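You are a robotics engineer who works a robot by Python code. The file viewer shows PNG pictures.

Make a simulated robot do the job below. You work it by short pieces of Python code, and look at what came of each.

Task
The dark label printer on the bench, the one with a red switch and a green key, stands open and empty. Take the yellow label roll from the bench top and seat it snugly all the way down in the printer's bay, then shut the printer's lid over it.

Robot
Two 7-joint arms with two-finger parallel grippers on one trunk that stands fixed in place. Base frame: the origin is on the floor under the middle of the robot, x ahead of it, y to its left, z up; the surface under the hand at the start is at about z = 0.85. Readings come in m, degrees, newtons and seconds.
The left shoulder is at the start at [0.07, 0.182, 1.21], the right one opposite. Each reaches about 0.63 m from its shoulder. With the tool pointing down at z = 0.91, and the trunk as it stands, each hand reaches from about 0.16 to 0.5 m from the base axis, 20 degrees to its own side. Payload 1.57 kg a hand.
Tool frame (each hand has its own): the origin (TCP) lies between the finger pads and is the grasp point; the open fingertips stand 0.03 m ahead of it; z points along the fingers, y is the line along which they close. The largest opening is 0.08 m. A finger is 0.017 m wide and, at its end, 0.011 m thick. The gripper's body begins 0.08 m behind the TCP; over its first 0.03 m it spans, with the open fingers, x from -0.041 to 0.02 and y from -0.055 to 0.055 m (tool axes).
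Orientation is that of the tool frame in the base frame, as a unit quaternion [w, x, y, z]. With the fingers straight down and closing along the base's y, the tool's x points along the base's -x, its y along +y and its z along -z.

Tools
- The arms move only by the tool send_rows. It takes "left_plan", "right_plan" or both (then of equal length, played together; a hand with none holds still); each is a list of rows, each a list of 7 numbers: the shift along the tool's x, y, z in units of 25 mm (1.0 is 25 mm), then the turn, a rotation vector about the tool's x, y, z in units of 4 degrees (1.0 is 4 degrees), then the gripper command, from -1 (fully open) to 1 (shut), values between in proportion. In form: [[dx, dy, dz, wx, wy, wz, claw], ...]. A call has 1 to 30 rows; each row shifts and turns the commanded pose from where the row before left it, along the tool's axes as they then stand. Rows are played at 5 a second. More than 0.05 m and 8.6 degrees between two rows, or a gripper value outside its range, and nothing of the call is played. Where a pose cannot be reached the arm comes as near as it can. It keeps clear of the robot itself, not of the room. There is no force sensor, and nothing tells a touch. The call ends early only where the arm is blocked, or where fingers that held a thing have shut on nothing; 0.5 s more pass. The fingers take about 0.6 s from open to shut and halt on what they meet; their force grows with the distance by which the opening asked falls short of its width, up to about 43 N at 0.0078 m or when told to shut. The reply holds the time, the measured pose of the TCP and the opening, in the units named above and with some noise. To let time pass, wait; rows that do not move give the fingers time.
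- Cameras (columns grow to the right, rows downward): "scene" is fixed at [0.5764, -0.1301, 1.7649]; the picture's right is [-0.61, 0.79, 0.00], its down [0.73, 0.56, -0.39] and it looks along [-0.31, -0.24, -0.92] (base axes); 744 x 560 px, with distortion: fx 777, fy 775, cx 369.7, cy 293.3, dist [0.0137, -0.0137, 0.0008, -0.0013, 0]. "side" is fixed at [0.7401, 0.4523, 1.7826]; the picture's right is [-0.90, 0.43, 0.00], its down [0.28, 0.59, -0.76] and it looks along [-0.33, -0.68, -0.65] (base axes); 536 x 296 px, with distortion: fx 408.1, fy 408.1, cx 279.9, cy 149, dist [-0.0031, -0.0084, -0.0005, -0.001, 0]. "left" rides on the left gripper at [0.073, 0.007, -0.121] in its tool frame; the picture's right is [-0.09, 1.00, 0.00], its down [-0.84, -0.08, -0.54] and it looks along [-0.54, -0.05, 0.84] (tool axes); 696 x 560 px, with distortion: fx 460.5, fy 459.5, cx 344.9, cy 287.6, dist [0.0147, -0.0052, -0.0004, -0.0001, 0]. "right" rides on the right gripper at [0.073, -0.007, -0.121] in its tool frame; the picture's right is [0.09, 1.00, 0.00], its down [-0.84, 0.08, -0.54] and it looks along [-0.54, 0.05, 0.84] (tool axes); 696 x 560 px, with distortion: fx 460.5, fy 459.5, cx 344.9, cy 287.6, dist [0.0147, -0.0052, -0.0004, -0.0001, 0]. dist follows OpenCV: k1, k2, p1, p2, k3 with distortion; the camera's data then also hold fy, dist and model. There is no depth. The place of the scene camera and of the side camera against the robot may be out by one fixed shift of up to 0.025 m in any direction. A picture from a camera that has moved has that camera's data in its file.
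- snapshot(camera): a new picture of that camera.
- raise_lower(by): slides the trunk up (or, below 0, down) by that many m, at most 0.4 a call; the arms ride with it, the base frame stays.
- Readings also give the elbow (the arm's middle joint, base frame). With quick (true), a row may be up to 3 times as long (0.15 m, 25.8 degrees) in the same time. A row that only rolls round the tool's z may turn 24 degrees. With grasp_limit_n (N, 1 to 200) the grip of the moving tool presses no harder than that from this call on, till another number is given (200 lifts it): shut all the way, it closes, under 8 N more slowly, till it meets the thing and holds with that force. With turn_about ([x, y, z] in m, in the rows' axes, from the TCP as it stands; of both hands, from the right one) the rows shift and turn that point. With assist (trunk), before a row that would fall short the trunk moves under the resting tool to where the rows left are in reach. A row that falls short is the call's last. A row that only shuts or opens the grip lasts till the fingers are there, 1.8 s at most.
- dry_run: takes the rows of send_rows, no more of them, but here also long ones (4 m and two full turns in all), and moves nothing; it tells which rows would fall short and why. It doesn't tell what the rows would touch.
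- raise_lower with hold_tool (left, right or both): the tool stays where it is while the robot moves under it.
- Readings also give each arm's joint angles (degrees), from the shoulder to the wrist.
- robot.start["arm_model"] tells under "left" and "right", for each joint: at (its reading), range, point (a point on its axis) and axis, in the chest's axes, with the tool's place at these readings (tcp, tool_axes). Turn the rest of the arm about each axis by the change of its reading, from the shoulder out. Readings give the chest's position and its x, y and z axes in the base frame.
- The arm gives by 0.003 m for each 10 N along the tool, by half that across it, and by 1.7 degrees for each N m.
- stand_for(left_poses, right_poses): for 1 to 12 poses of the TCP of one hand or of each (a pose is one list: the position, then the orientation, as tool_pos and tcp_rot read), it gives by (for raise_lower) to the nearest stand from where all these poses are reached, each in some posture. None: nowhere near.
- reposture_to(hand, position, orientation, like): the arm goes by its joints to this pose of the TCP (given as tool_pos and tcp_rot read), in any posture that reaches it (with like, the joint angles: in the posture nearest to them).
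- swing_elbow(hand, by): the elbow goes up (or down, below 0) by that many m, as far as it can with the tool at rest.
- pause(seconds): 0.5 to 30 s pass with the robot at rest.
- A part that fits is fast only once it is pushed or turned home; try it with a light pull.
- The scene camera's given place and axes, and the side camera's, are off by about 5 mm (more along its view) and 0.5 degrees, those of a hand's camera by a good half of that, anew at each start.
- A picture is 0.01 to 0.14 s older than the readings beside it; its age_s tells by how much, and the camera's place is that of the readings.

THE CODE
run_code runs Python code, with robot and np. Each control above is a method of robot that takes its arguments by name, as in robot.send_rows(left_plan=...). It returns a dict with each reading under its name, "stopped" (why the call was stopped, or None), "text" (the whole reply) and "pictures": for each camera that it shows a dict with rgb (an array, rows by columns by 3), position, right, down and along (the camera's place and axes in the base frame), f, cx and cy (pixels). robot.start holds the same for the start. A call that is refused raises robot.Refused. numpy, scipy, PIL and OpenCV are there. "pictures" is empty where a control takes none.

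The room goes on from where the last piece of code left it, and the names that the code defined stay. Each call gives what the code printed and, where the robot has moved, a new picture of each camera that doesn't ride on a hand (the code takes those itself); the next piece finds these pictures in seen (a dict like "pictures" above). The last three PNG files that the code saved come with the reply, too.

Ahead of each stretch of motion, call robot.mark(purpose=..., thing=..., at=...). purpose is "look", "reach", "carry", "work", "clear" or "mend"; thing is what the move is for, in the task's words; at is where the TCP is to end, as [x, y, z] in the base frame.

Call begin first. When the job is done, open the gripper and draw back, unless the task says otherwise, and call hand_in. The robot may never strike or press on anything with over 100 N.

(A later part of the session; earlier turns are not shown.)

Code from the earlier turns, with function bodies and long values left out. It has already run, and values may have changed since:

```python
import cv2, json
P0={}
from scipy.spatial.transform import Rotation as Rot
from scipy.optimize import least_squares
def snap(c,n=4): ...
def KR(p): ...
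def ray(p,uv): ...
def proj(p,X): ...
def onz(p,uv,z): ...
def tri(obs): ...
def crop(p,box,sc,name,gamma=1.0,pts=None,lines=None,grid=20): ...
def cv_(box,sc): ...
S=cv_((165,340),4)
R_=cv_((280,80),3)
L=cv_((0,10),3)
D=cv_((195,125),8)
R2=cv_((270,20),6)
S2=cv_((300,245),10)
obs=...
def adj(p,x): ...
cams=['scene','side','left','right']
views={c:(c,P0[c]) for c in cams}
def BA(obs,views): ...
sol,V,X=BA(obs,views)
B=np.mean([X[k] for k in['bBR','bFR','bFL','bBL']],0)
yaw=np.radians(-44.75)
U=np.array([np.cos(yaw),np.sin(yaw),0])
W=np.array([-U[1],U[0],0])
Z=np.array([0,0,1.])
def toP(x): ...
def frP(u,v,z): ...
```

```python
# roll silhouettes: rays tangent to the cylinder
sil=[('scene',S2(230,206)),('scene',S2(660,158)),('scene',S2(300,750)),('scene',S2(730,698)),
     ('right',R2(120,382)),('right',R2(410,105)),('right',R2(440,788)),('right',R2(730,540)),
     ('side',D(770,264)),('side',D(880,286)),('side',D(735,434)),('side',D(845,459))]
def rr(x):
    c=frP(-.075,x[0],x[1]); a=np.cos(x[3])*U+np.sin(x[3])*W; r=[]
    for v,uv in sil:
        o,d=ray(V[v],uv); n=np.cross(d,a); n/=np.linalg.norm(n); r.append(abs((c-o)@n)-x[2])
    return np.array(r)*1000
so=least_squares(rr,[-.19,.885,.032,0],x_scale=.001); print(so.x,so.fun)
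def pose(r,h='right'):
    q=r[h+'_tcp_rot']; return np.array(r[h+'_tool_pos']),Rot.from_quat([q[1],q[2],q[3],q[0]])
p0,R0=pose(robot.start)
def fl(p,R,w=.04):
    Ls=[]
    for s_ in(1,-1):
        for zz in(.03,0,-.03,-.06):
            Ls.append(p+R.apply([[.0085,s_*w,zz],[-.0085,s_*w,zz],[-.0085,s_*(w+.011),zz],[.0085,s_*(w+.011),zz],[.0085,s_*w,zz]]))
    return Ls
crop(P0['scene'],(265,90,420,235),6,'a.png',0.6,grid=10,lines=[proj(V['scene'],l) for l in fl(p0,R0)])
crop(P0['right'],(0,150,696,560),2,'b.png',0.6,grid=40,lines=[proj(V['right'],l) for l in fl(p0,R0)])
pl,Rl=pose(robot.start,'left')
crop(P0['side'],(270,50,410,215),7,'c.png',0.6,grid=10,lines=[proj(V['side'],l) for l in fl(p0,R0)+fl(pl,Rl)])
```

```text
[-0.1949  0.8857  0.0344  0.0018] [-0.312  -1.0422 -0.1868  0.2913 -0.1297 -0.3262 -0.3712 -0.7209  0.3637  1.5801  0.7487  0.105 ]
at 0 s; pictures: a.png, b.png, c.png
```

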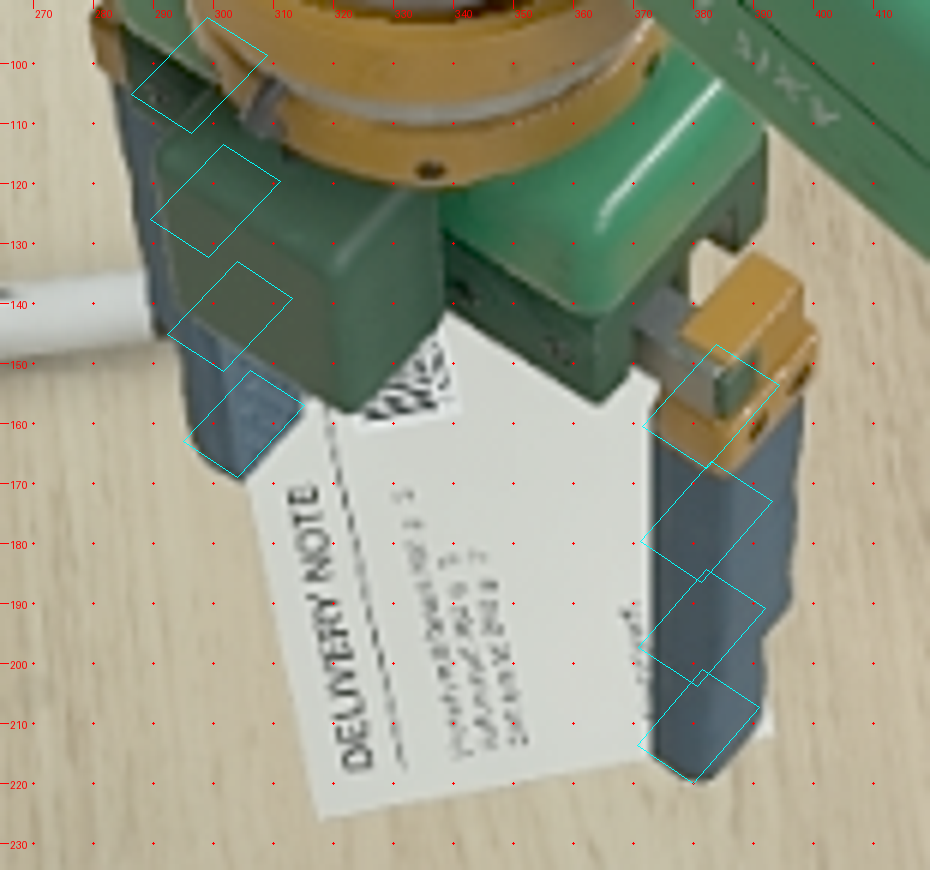

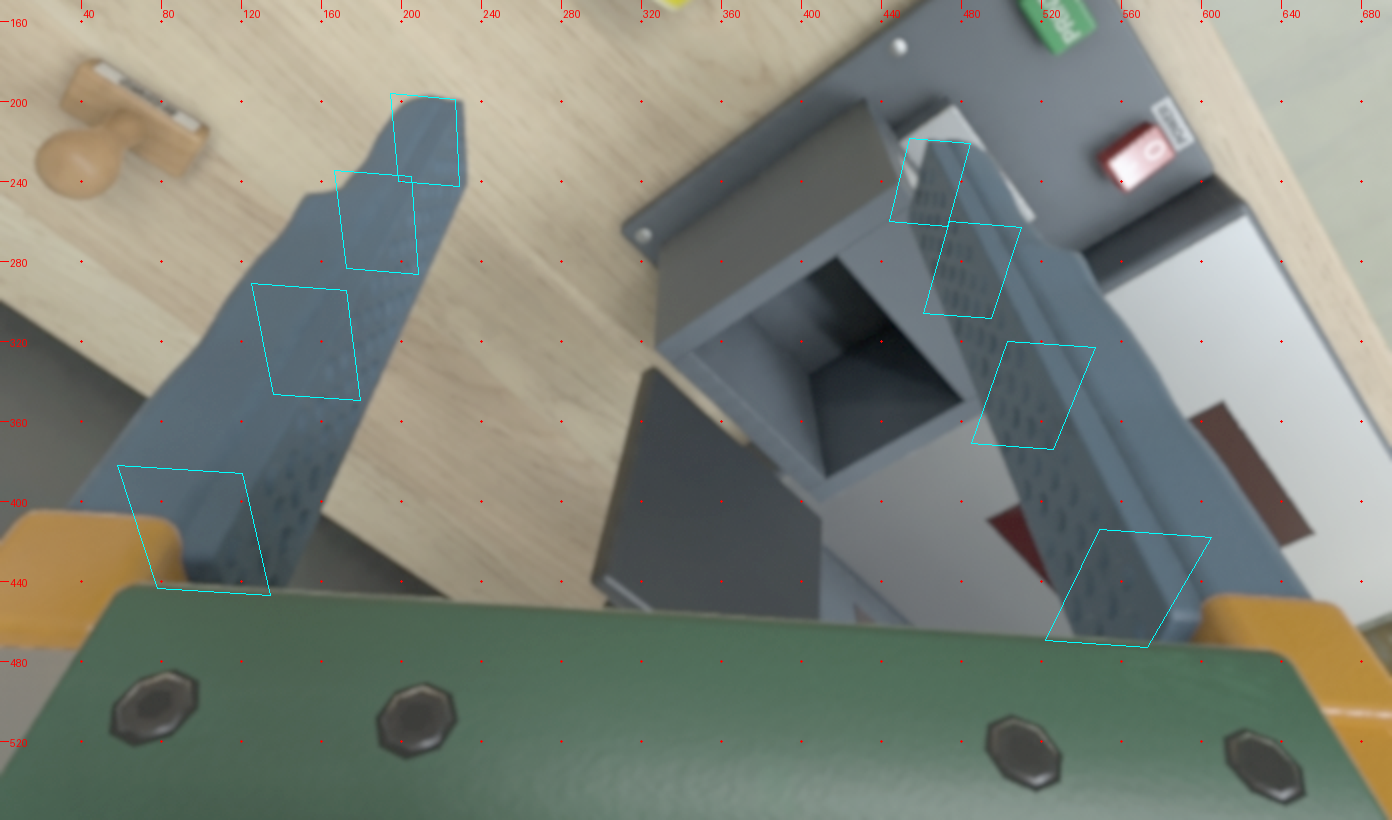

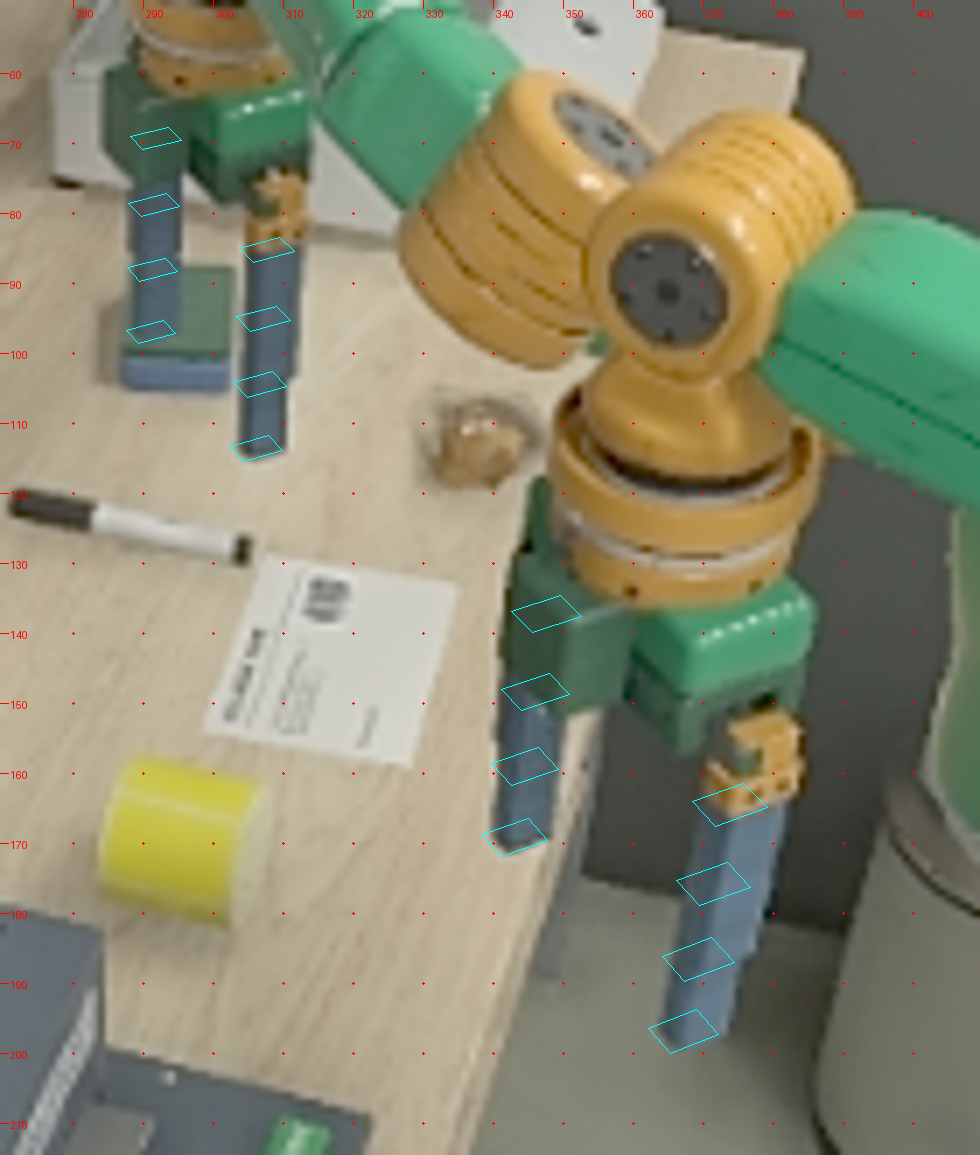

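```python
from scipy.spatial.transform import Slerp
from scipy.interpolate import PchipInterpolator
for uv in [S2(215,470),S2(752,405)]: print(toP(onz(V['scene'],uv,0.917)))
print('floor BL', [ (z,toP(onz(V['right'],R_(374,772),z))) for z in (.866,.870,.874)])
print('floor BR', [ (z,toP(onz(V['left'],L(150,695),z))) for z in (.866,.870,.874)])
def ori(y,z):
    z=np.array(z,float);z/=np.linalg.norm(z);y=np.array(y,float);y-=z*(y@z);y/=np.linalg.norm(y)
    return Rot.from_matrix(np.c_[np.cross(y,z),y,z])
def lean(a,b=0):
    a,b=np.radians([a,b]); return np.cos(b)*(np.sin(a)*U-np.cos(a)*Z)+np.sin(b)*W
def Rlid(a,b=0):
    ar=np.radians(a); return ori(-np.cos(ar)*U-np.sin(ar)*Z,lean(a,b))
claw=lambda w: float(np.clip(1-2*w/0.08,-1,1))
def rows(p,R,poses):
    out=[]
    for q,Q,w in poses:
        out.append([*map(float,R.inv().apply(q-p)/.025),*map(float,np.degrees((R.inv()*Q).as_rotvec())/4),claw(w)]); p,R=q,Q
    return out
Rg=ori(-U,-Z)
for a in (0,8,14):
    Rp=ori(W,lean(a))
    ps=[(frP(-.0755,-.195,.97),Rg,.08),(frP(-.0755,-.195,.90),Rg,.08),(frP(-.0755,-.18,1.03),Rg,.08),(frP(0,0,1.03),Rp,.08),(frP(0,0,.92),Rp,.08),(frP(0,0,1.02),Rp,.08),
        (frP(.02,0,1.13),Rlid(30,0),.08),(frP(.066,0,1.05),Rlid(30,0),.08),(frP(-.02,0,1.04),Rlid(40,0),.08),(frP(-.08,0,.99),Rlid(45,0),.08)]
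    print(a,robot.dry_run(right_plan=rows(p0,R0,ps))['text'])
```

```text
[-0.0428 -0.1831  0.917 ]
[-0.1078 -0.1828  0.917 ]
floor BL [(0.866, array([0.0414, 0.0573, 0.866 ])), (0.87, array([0.0399, 0.0544, 0.87  ])), (0.874, array([0.0383, 0.0515, 0.874 ]))]
floor BR [(0.866, array([ 0.0437, -0.0534,  0.866 ])), (0.87, array([ 0.0403, -0.0525,  0.87  ])), (0.874, array([ 0.0369, -0.0516,  0.874 ]))]
0 right hand would fall short: row 4, 5, 6, 7, 9 (row 4: joint 7 at its end (1 is at the shoulder); short by 0.017 m and 8.0 degrees; another posture of the arm reaches the last pose; with assist the robot looks for a place from which the rows are in reach)
8 right hand would fall short: row 4, 5, 6, 9 (row 4: joint 7 at its end (1 is at the shoulder); short by 0.008 m and 4.0 degrees; another posture of the arm reaches the last pose; with assist the robot looks for a place from which the rows are in reach)
14 right hand would fall short: row 4, 5, 6, 9 (row 4: joint 2, 7 at its end (1 is at the shoulder); short by 0.003 m and 1.0 degrees; another posture of the arm reaches the last pose; with assist the robot looks for a place from which the rows are in reach)
at 0 s; pictures: scene, side
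```

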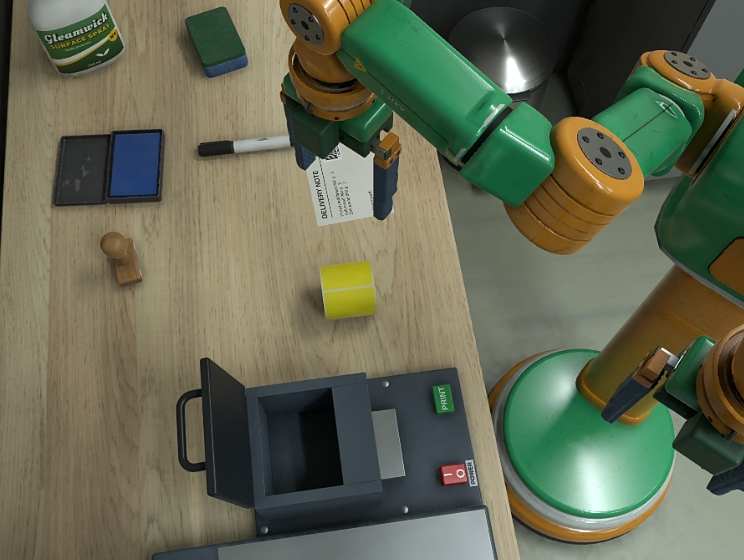

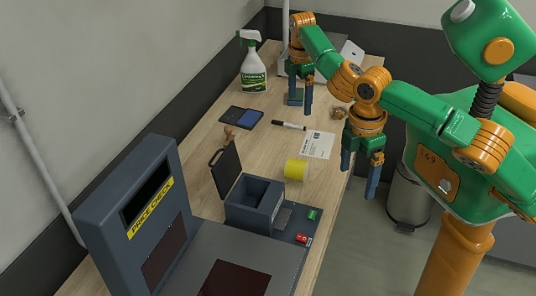

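```python
AM=robot.start['arm_model']['right']
q0=np.array(AM['at']);PT=np.array(AM['point']);AX=np.array(AM['axis']);AX/=np.linalg.norm(AX,axis=1)[:,None];RG=np.array(AM['range'])
CH=np.array(robot.start['chest position']);CA=np.array(robot.start['chest axes'])
def fk(q,dz=0):
    Rm=np.eye(3);t=np.zeros(3);pts=[]
    for i in range(7):
        pts.append(Rm@PT[i]+t)
        Ri=cv2.Rodrigues(AX[i]*np.radians(q[i]-q0[i]))[0]; t=Rm@(PT[i]-Ri@PT[i])+t; Rm=Rm@Ri
    f=lambda x:CH+[0,0,dz]+CA.T@x
    return f(Rm@AM['tcp']+t),CA.T@Rm@np.array(AM['tool_axes']).T,[f(x) for x in pts]
print(fk(q0)[:2])
def ik(p,R,j3,dz=0,qs=None):
    def r(q):
        a,b,_=fk(q,dz); return np.r_[(a-p)*1000,np.degrees(cv2.Rodrigues(R.as_matrix().T@b)[0].ravel())*3,(q[2]-j3)*.5]
    s_=least_squares(r,q0 if qs is None else qs); return s_.x,s_.cost
for a in (10,15,20):
  for z in (1.02,.92):
    for j3 in (0,30,60,80,100,120,140):
        q,c=ik(frP(-.004,0,z),ori(W,lean(a)),j3); print(a,z,j3,q.round(0),round(c,2),fk(q)[2][3])
```

```text
(array([ 0.2729, -0.3828,  1.1674]), array([[-1.    , -0.0001,  0.0019],
       [-0.0001,  1.    , -0.0019],
       [-0.0019, -0.0019, -1.    ]]))
10 1.02 0 [ 60.  16.   0.  65. 183. 118. 213.] 0.0 [ 0.2636 -0.2431  1.1265]
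10 1.02 30 [ 65.  -1.  30.  65. 145. 112. 192.] 0.0 [ 0.2768 -0.1883  1.1361]
10 1.02 60 [ 77. -13.  60.  65. 114.  98. 180.] 0.0 [ 0.2846 -0.1507  1.1731]
10 1.02 80 [ 87. -17.  80.  65.  97.  87. 177.] 0.0 [ 0.286  -0.1398  1.2042]
10 1.02 100 [ 98. -17. 100.  65.  80.  76. 177.] 0.0 [ 0.2846 -0.1398  1.2363]
10 1.02 120 [108. -13. 120.  65.  62.  66. 181.] 0.0 [ 0.2805 -0.1507  1.2671]
10 1.02 140 [117.  -6. 140.  65.  40.  56. 190.] 0.0 [ 0.2738 -0.1731  1.2934]
10 0.92 0 [ 48.  15.   0.  59. 185. 100. 215.] 0.0 [ 0.2414 -0.24    1.0861]
10 0.92 30 [ 52.  -0.  30.  59. 153.  96. 198.] 0.0 [ 0.2546 -0.1922  1.0918]
10 0.92 60 [ 63. -11.  60.  59. 124.  85. 185.] 0.0 [ 0.2698 -0.1587  1.1216]
10 0.92 80 [ 72. -14.  80.  59. 107.  76. 181.] 0.0 [ 0.2784 -0.1487  1.1483]
10 0.92 100 [ 82. -14. 100.  59.  91.  66. 179.] 0.0 [ 0.2849 -0.1487  1.1768]
10 0.92 120 [ 91. -11. 120.  59.  72.  55. 181.] 0.0 [ 0.2888 -0.1587  1.2045]
10 0.92 140 [ 99.  -5. 140.  59.  50.  46. 188.] 0.0 [ 0.2894 -0.1787  1.2287]
15 1.02 0 [ 56.  15.  -0.  74. 181. 118. 213.] 0.0 [ 0.257  -0.2395  1.1106]
15 1.02 30 [ 61.  -5.  30.  74. 142. 110. 190.] 0.0 [ 0.2712 -0.1737  1.1223]
15 1.02 60 [ 75. -18.  60.  74. 113.  94. 177.] 0.0 [ 0.2793 -0.131   1.1655]
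15 1.02 80 [ 86. -22.  80.  74.  98.  82. 174.] 0.0 [ 0.2807 -0.1191  1.2002]
15 1.02 100 [ 98. -22. 100.  74.  83.  70. 174.] 0.0 [ 0.2795 -0.1191  1.2357]
15 1.02 120 [109. -18. 120.  74.  66.  59. 178.] 0.0 [ 0.2758 -0.131   1.2703]
15 1.02 140 [119. -10. 140.  74.  43.  48. 187.] 0.0 [ 0.2692 -0.156   1.3009]
15 0.92 0 [ 43.  14.   0.  68. 182.  99. 216.] 0.0 [ 0.2302 -0.2361  1.0705]
15 0.92 30 [ 48.  -4.  30.  68. 150.  94. 196.] 0.0 [ 0.245  -0.1777  1.0777]
15 0.92 60 [ 60. -16.  60.  68. 124.  81. 183.] 0.0 [ 0.2625 -0.1388  1.1133]
15 0.92 80 [ 71. -20.  80.  68. 109.  71. 178.] 0.0 [ 0.2725 -0.1278  1.1437]
15 0.92 100 [ 82. -20. 100.  68.  94.  60. 175.] 0.0 [ 0.2805 -0.1278  1.1757]
15 0.92 120 [ 92. -16. 120.  68.  77.  49. 176.] 0.0 [ 0.2859 -0.1388  1.2073]
15 0.92 140 [101.  -9. 140.  68.  54.  37. 184.] 0.0 [ 0.2878 -0.1618  1.2357]
20 1.02 0 [ 51.  14.  -0.  81. 177. 117. 213.] 0.0 [ 0.25   -0.2349  1.0963]
20 1.02 30 [ 58.  -9.  30.  81. 139. 107. 188.] 0.0 [ 0.2645 -0.1592  1.1105]
20 1.02 60 [ 72. -23.  60.  81. 112.  89. 175.] 0.0 [ 0.2725 -0.1131  1.1588]
20 1.02 80 [ 85. -27.  80.  81.  99.  77. 171.] 0.0 [ 0.2742 -0.1009  1.196 ]
20 1.02 100 [ 97. -27. 100.  81.  86.  65. 171.] 0.0 [ 0.2735 -0.1009  1.2335]
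20 1.02 120 [110. -23. 120.  81.  70.  52. 174.] 0.0 [ 0.2704 -0.1131  1.2706]
20 1.02 140 [120. -15. 140.  81.  47.  40. 184.] 0.0 [ 0.2646 -0.1397  1.3047]
20 0.92 0 [ 38.  13.  -0.  75. 178.  98. 217.] 0.0 [ 0.2193 -0.2311  1.0573]
20 0.92 30 [ 44.  -8.  30.  75. 147.  91. 195.] 0.0 [ 0.2348 -0.1639  1.0664]
20 0.92 60 [ 57. -21.  60.  75. 123.  77. 181.] 0.0 [ 0.2541 -0.1214  1.1065]
20 0.92 80 [ 69. -25.  80.  75. 110.  66. 175.] 0.0 [ 0.2653 -0.1099  1.1393]
20 0.92 100 [ 81. -25. 100.  75.  98.  55. 172.] 0.0 [ 0.2746 -0.1099  1.1734]
20 0.92 120 [ 92. -21. 120.  75.  83.  43. 172.] 0.0 [ 0.2817 -0.1214  1.2073]
20 0.92 140 [102. -13. 140.  75.  61.  30. 179.] 0.0 [ 0.2854 -0.1462  1.2387]
at 0 s; pictures: none, as the robot has not moved
```

```python
for a in (15,18):
  for b in (0,10):
    Rp=ori(-W,lean(a))
    ps=[(frP(-.0755,-.195,.97),Rg,.08),(frP(-.0755,-.195,.90),Rg,.08),(frP(-.0755,-.18,1.03),Rg,.08),(frP(-.005,0,1.03),Rp,.08),(frP(-.005,0,.92),Rp,.08),(frP(-.005,0,1.02),Rp,.08),
        (frP(.0,0,1.13),Rlid(30,b),.08),(frP(.06,0,1.13),Rlid(30,b),.08),(frP(.066,0,1.05),Rlid(30,b),.08),(frP(.02,0,1.06),Rlid(35,b),.08),(frP(-.02,0,1.04),Rlid(40,b),.08),(frP(-.08,0,.99),Rlid(45,b),.08)]
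    print(a,b,robot.dry_run(right_plan=rows(p0,R0,ps))['text'])
for p_,R__,_ in ps[3:]:
    for j3 in (0,30,60):
        q,c=ik(p_,R__,j3,qs=np.array([70,-5,50,70,110,90,40.])); print(toP(p_),j3,q.round(0),round(c,2),fk(q)[2][3])
print(proj(V['side'],P0['left']['position']),proj(V['side'],P0['right']['position']),proj(V['scene'],P0['left']['position']))
```

```text
15 0 right hand would fall short: row 10 (row 10: the arm would meet the robot's body; short by 0.006 m and 1.0 degrees; another posture of the arm reaches the last pose; with assist the robot looks for a place from which the rows are in reach)
15 10 right hand would fall short: row 10 (row 10: the arm would meet the robot's body; short by 0.006 m and 1.0 degrees; another posture of the arm reaches the last pose; with assist the robot looks for a place from which the rows are in reach)
18 0 right hand would fall short: row 10 (row 10: the arm would meet the robot's body; short by 0.004 m and 1.0 degrees; another posture of the arm reaches the last pose; with assist the robot looks for a place from which the rows are in reach)
18 10 right hand would fall short: row 11, 12 (row 11: the arm would meet the robot's body; short by 0.023 m and 2.0 degrees; another posture of the arm reaches the last pose; with assist the robot looks for a place from which the rows are in reach)
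[-0.005  0.     1.03 ] 0 [ 55.  15.  -0.  79. 178. 119.  33.] 0.0 [ 0.2559 -0.2366  1.1068]
[-0.005  0.     1.03 ] 30 [ 61.  -7.  30.  79. 139. 110.   8.] 0.0 [ 0.2698 -0.1644  1.1205]
[-0.005  0.     1.03 ] 60 [ 75. -22.  60.  79. 111.  92.  -5.] 0.0 [ 0.2765 -0.1193  1.1673]
[-0.005  0.     0.92 ] 0 [ 40.  14.  -0.  73. 180.  99.  37.] 0.0 [ 0.2231 -0.2331  1.0617]
[-0.005  0.     0.92 ] 30 [ 45.  -6.  30.  73. 148.  93.  16.] 0.0 [ 0.2384 -0.1686  1.0701]
[-0.005  0.     0.92 ] 60 [ 58. -19.  60.  73. 123.  79.   1.] 0.0 [ 0.2571 -0.1271  1.1088]
[-0.005  0.     1.02 ] 0 [ 53.  15.   0.  79. 179. 118.  33.] 0.0 [ 0.2526 -0.2367  1.1012]
[-0.005  0.     1.02 ] 30 [ 59.  -8.  30.  79. 140. 109.   8.] 0.0 [ 0.267  -0.1643  1.1145]
[-0.005  0.     1.02 ] 60 [ 73. -22.  60.  79. 112.  91.  -4.] 0.0 [ 0.275  -0.1191  1.1612]
[0.   0.   1.13] 0 [ 62.  19.  -0.  93. 183. 126. 121.] 0.0 [ 0.2642 -0.2511  1.1343]
[0.   0.   1.13] 30 [ 70. -10.  30.  93. 137. 115.  86.] 0.0 [ 0.281  -0.1562  1.1538]
[0.   0.   1.13] 60 [ 87. -26.  60.  93. 111.  94.  72.] 0.0 [ 0.2751 -0.1018  1.2122]
[ 0.06 -0.    1.13] 0 [ 71.  22.   0.  69. 184. 110. 116.] 0.0 [ 0.2697 -0.2624  1.1662]
[ 0.06 -0.    1.13] 30 [ 76.   3.  30.  69. 147. 105.  94.] 0.0 [ 0.2866 -0.2024  1.1782]
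[ 0.06 -0.    1.13] 60 [ 89. -11.  60.  69. 117.  90.  80.] 0.0 [ 0.2889 -0.1602  1.22  ]
[0.066 0.    1.05 ] 0 [ 56.  24.  -0.  73. 188.  99. 120.] 0.0 [ 0.2483 -0.269   1.1163]
[0.066 0.    1.05 ] 30 [ 61.   3.  30.  73. 155.  96.  97.] 0.0 [ 0.2706 -0.2037  1.1233]
[0.066 0.    1.05 ] 60 [ 75. -11.  60.  73. 128.  83.  80.] 0.0 [ 0.2843 -0.1579  1.1666]
[0.02 0.   1.06] 0 [ 45.  21.   0.  98. 185. 109. 124.] 0.0 [ 0.2305 -0.2596  1.0825]
[0.02 0.   1.06] 30 [ 53.  -9.  30.  98. 147. 101.  90.] 0.0 [ 0.2558 -0.1568  1.0958]
[0.02 0.   1.06] 60 [ 72. -27.  60.  98. 125.  82.  71.] 0.0 [ 0.2667 -0.0991  1.1571]
[-0.02 -0.    1.04] 0 [ 32.  14.  -0. 115. 175. 110. 124.] 0.0 [ 0.2019 -0.2352  1.0434]
[-0.02 -0.    1.04] 30 [ 42. -23.  30. 115. 142.  94.  85.] 0.0 [ 0.222  -0.1057  1.0713]
[-0.02 -0.    1.04] 60 [ 63. -41.  60. 115. 128.  75.  66.] 0.0 [ 0.2332 -0.0519  1.1407]
[-0.08  0.    0.99] 0 [ 10.  -7.  -0. 129. 152.  95. 116.] 0.0 [ 0.129  -0.1542  1.0011]
[-0.08  0.    0.99] 30 [ 21. -47.  30. 129. 139.  69.  79.] 0.0 [ 0.1459 -0.03    1.0712]
[-0.08  0.    0.99] 60 [ 45. -61.  60. 129. 139.  56.  62.] 0.0 [ 0.1652 -0.0006  1.1306]
[[398.7735 117.7594]] [[323.2926  49.8495]] [[814.5704 310.244 ]]
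at 0 s; pictures: scene, side
```

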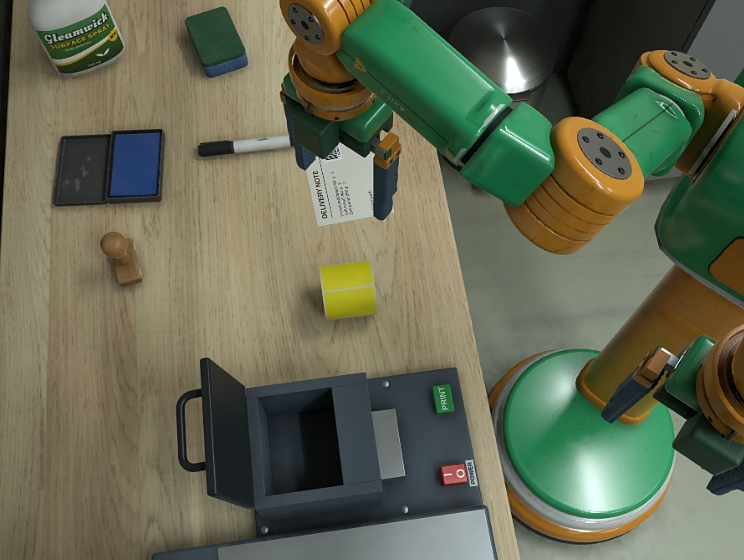

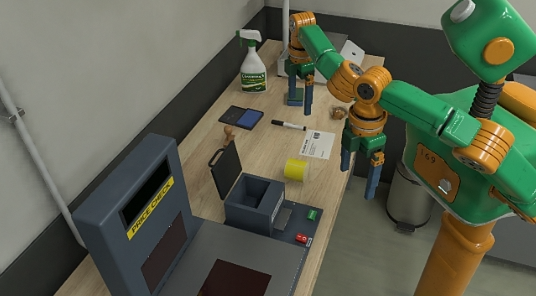

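```python
cur=dict(p=p0,R=R0,w=.08); last=robot.start
def ease(n):
    t=np.arange(1,n+1)/n; return t*t*(3-2*t)*.75+.25*t
def line(p,R,w,n):
    sl=Slerp([0,1],Rot.concatenate([cur['R'],R]))
    return [(cur['p']+(p-cur['p'])*t,sl(min(t,1)),cur['w']+(w-cur['w'])*t) for t in ease(n)]
def go(poses,**kw):
    global last
    r=robot.send_rows(right_plan=rows(cur['p'],cur['R'],poses),**kw); last=r
    p,R=pose(r); cur.update(p=poses[-1][0],R=poses[-1][1],w=poses[-1][2])
    print(r['text']); print('P',toP(p),'err mm',((p-cur['p'])*1000).round(1),np.degrees((cur['R'].inv()*R).as_rotvec()).round(2),r['stopped'])
    if r['stopped']: cur.update(p=p,R=R)
    return r
def dry(poses): print(robot.dry_run(right_plan=rows(cur['p'],cur['R'],poses))['text'])
tg=frP(-.0753,-.195,.975)
robot.mark(purpose='reach',thing='yellow label roll',at=frP(-.0753,-.195,.901).tolist())
go(line(tg,Rg,.08,9))
P1=snap('right')
V1=adj(P1,sol.x[18:24])
def cyl(c,a,r,L):
    e1=np.cross(a,Z);e1/=np.linalg.norm(e1);e2=np.cross(a,e1);t=np.linspace(0,2*np.pi,50)
    return [c+s_*a*L/2+r*(np.outer(np.cos(t),e1)+np.outer(np.sin(t),e2)) for s_ in(1,-1)]
def box():
    return [np.array([frP(u,v,z) for u,v in[(a,b),(a,-b),(c,-b),(c,b),(a,b)]]) for a,b,c,z in[(.0404,.0528,-.0404,.9546),(.0516,.0646,-.08,.9546)]]
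crop(P1,(0,0,696,560),2,'a.png',.8,grid=40,lines=[proj(V1,l) for l in cyl(frP(-.0753,-.195,.8857),U,.0344,.065)+box()])
```

```text
clock: 2.3
left_tool_pos: [0.3285, -0.0306, 1.2052]
left_tcp_rot: [0.0, 0.0, 1.0, 0.001]
left_width: 0.0802
left_joint angles: [137.5, -6.4, -105.9, 57.5, -39.6, 99.8, -118.4]
left_elbow: [0.2193, 0.1402, 1.3615]
right_tool_pos: [0.2747, -0.386, 0.9731]
right_tcp_rot: [-0.001, -0.386, 0.922, 0.002]
right_width: 0.0801
right_joint angles: [101.7, -2.9, 107.5, 106.5, 83.0, 70.7, 34.0]
right_elbow: [0.2861, -0.1932, 1.2466]
right joints allow a turn about the tool's z of: [130.0, -270.0]
trunk travel left (down, up): [-0.848, 0.092]
chest position: [0.0038, -0.0016, 1.2116]
chest axes: [[1.0, 0.0, -0.0027], [0.0, 1.0, 0.0017], [0.0027, -0.0017, 1.0]]
P [-0.0763 -0.1949  0.9731] err mm [-0.7  0.8 -1.9] [-0.26  0.02 -0.18] None
at 2 s; pictures: scene, side, a.png
```

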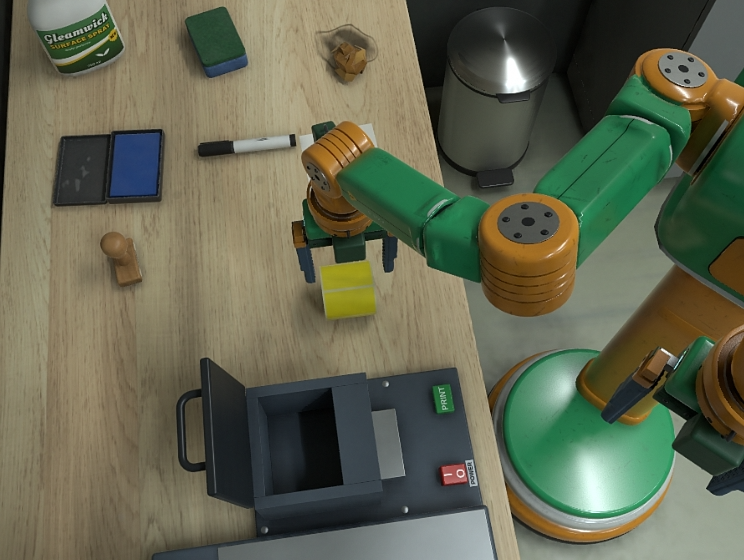

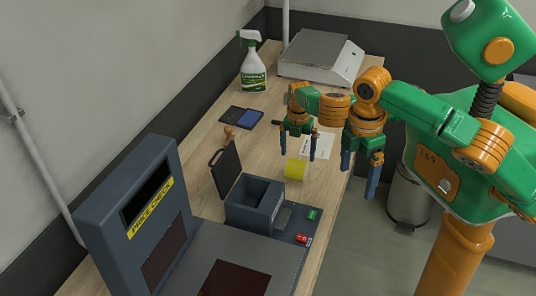

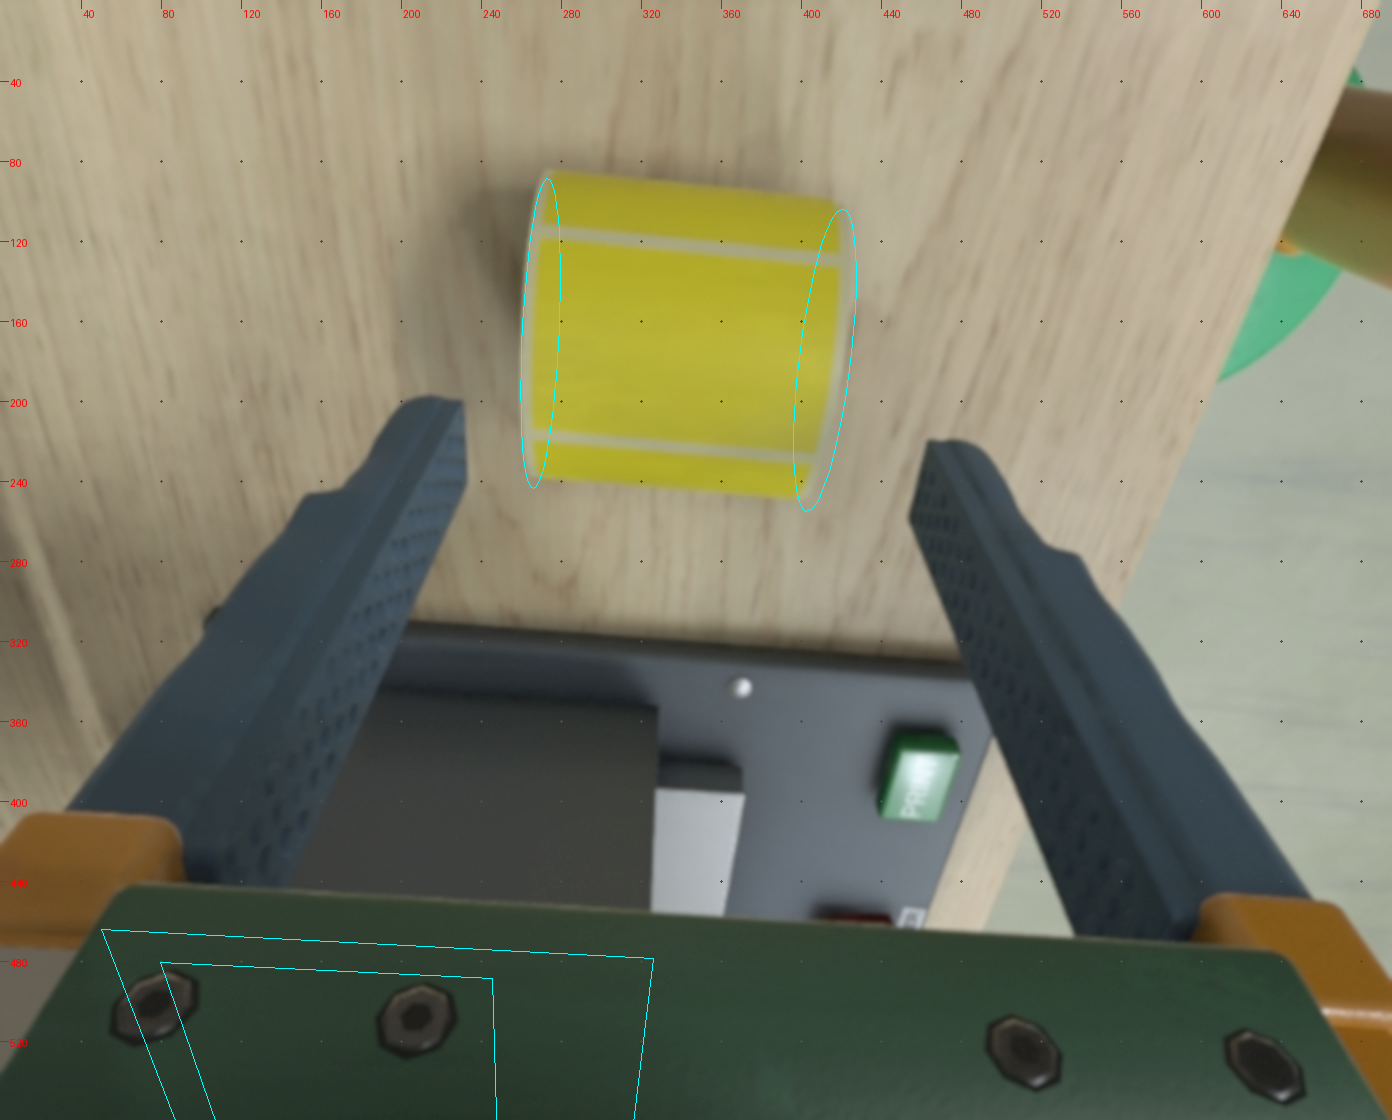

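```python
r1=last; S1=snap('scene'); D1=snap('side')
tg=frP(-.0748,-.196,.903)
ps=line(tg,Rg,.08,6)+[(tg,Rg,0.0)]
go(ps,grasp_limit_n=22)
r2=last;P2=snap('right');S2p=snap('scene');D2=snap('side')
crop(P2,(0,0,696,560),2,'a.png',.8,grid=40,lines=[proj(adj(P2,sol.x[18:24]),l) for l in cyl(frP(-.0753,-.195,.8857),U,.0344,.065)])
crop(S2p,(280,200,420,335),7,'b.png',0.7,grid=10,lines=[proj(V['scene'],l) for l in fl(*pose(last),w=last['right_width']/2)])
```

```text
clock: 5.3
left_tool_pos: [0.3282, -0.031, 1.2051]
left_tcp_rot: [0.0, 0.0, 1.0, 0.001]
left_width: 0.0802
left_joint angles: [137.4, -6.6, -105.9, 57.4, -39.6, 99.8, -118.4]
left_elbow: [0.2193, 0.1402, 1.3615]
right_tool_pos: [0.2753, -0.3883, 0.9018]
right_tcp_rot: [0.0, -0.385, 0.923, -0.001]
right_width: 0.0639
right_joint angles: [91.1, 0.8, 116.9, 100.9, 94.4, 63.2, 32.2]
right_elbow: [0.2893, -0.2012, 1.2045]
right joints allow a turn about the tool's z of: [140.0, -210.0]
trunk travel left (down, up): [-0.848, 0.092]
chest position: [0.0036, -0.0015, 1.2116]
chest axes: [[1.0, 0.0, -0.0024], [0.0, 1.0, 0.0016], [0.0024, -0.0016, 1.0]]
P [-0.0743 -0.1961  0.9018] err mm [ 0.3 -0.4 -1.2] [ 0.11  0.04 -0.03] None
at 5 s; pictures: scene, side, a.png, b.png
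```

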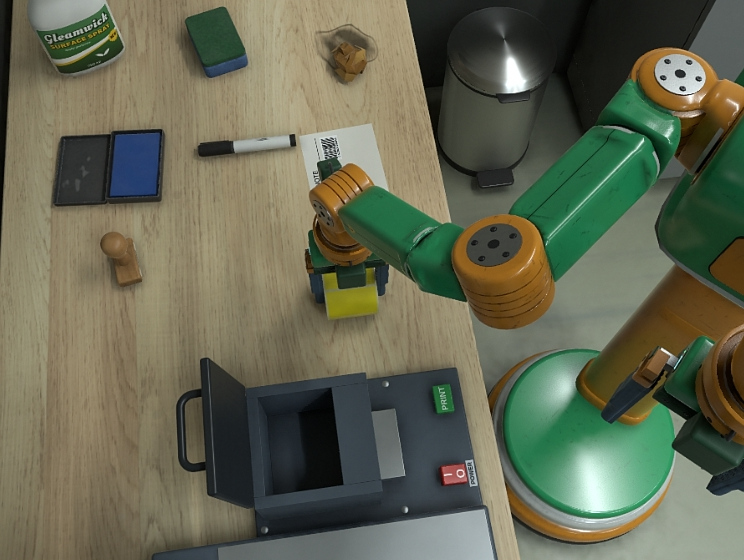

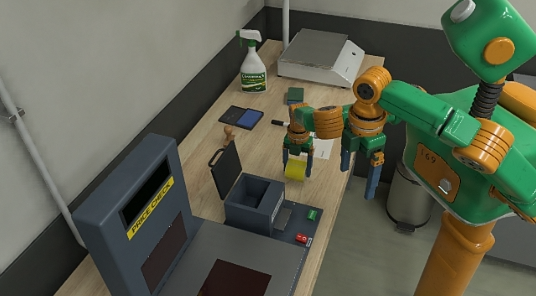

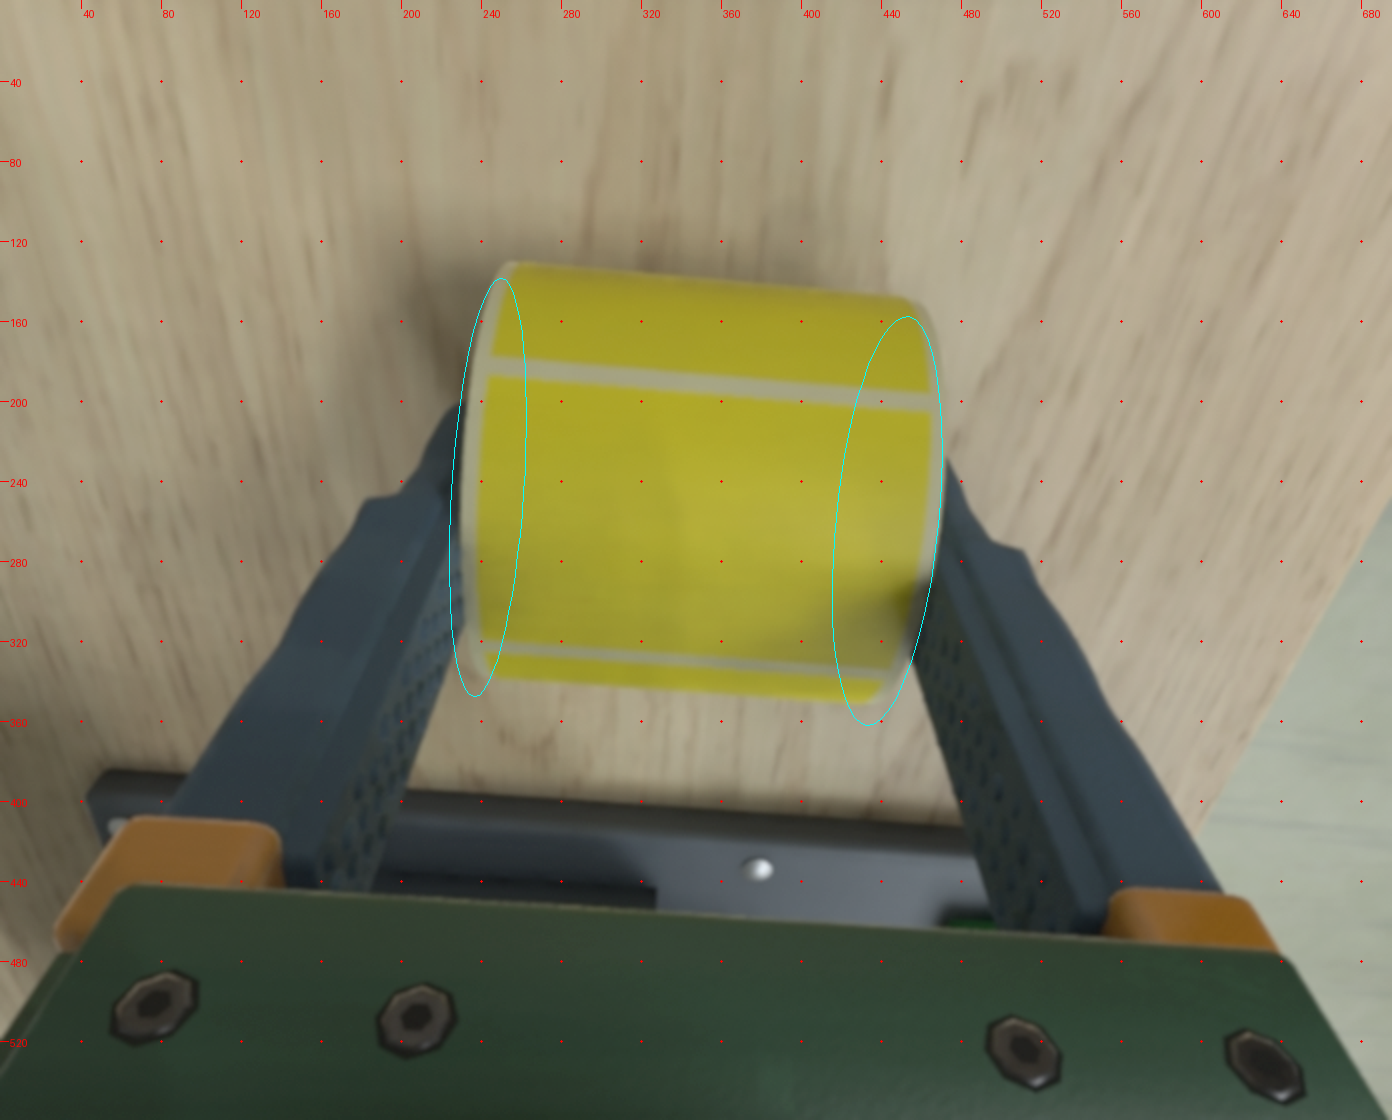

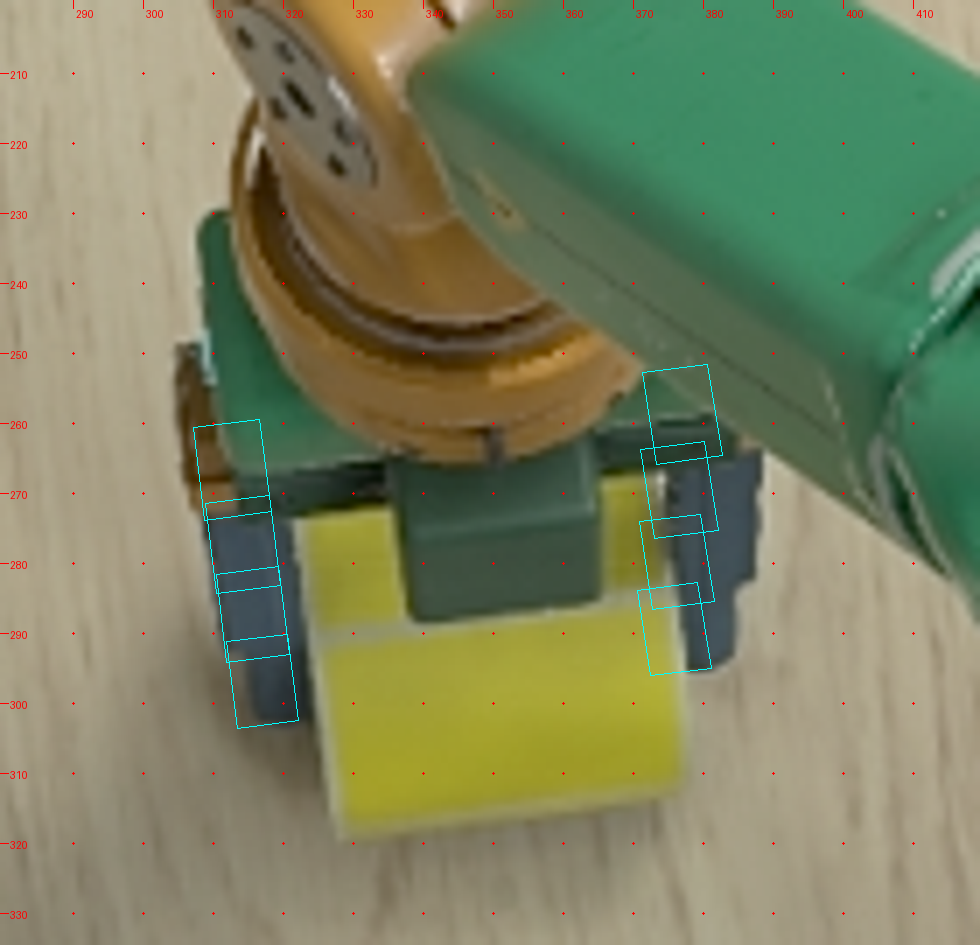

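```python
def curve(keys,n,w=None):
    # keys: (t,p,R,w) after the current pose
    ts=[0]+[k[0] for k in keys]
    pc=PchipInterpolator(ts,np.array([cur['p']]+[k[1] for k in keys])@np.c_[U,W,Z])
    sl=Slerp(ts,Rot.concatenate([cur['R']]+[k[2] for k in keys])); ws=[cur['w']]+[k[3] for k in keys]
    return [(np.c_[U,W,Z]@pc(min(t,1)),sl(min(t,1)),float(np.interp(t,ts,ws))) for t in ease(n)]
Rp=ori(-W,lean(16))
sl=Slerp([0,1],Rot.concatenate([Rg,Rp]))
ps=curve([(.15,frP(-.0748,-.195,.945),Rg,0),(.42,frP(-.066,-.160,1.022),sl(.3),0),(.72,frP(-.035,-.075,1.04),sl(.68),0),(1,frP(-.0054,0,1.023),Rp,0)],22)
d=robot.dry_run(right_plan=rows(cur['p'],cur['R'],ps))['text'];print(d)
if 'fall short' not in d:
    robot.mark(purpose='carry',thing='yellow label roll',at=frP(-.0054,0,.92).tolist())
    go(ps)
    r3=last;P3=snap('right');S3=snap('scene');D3=snap('side');L3=snap('left')
    crop(P3,(0,0,696,560),2,'a.png',.6,grid=40,lines=[proj(adj(P3,sol.x[18:24]),l) for l in box()])
    crop(S3,(190,330,420,530),5,'b.png',0.6,grid=10,lines=[proj(V['scene'],l) for l in fl(*pose(last),w=last['right_width']/2)])
    crop(L3,(0,100,300,560),3,'c.png',.6,grid=40,lines=[proj(adj(L3,sol.x[12:18]),l) for l in box()+fl(*pose(last),w=last['right_width']/2)])
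```

```text
every row is in reach
clock: 10.9
left_tool_pos: [0.3281, -0.0308, 1.2052]
left_tcp_rot: [0.0, 0.0, 1.0, 0.001]
left_width: 0.0802
left_joint angles: [137.6, -6.6, -105.7, 57.4, -39.5, 99.9, -118.2]
left_elbow: [0.2192, 0.1324, 1.3675]
right_tool_pos: [0.4608, -0.2957, 1.0214]
right_tcp_rot: [0.056, 0.915, -0.379, 0.126]
right_width: 0.0639
right_joint angles: [105.9, -23.6, 111.9, 78.4, 73.7, 62.5, -5.7]
right_elbow: [0.2735, -0.1149, 1.2609]
right joints allow a turn about the tool's z of: [170.0, -180.0]
trunk travel left (down, up): [-0.848, 0.092]
chest position: [0.0037, -0.0019, 1.2106]
chest axes: [[1.0, 0.0, -0.0033], [0.0, 1.0, 0.0011], [0.0033, -0.0011, 1.0]]
P [-0.0077  0.0002  1.0214] err mm [-1.5  1.8 -1.6] [-0.47 -0.15  0.18] None
at 11 s; pictures: scene, side, a.png, b.png, c.png
```

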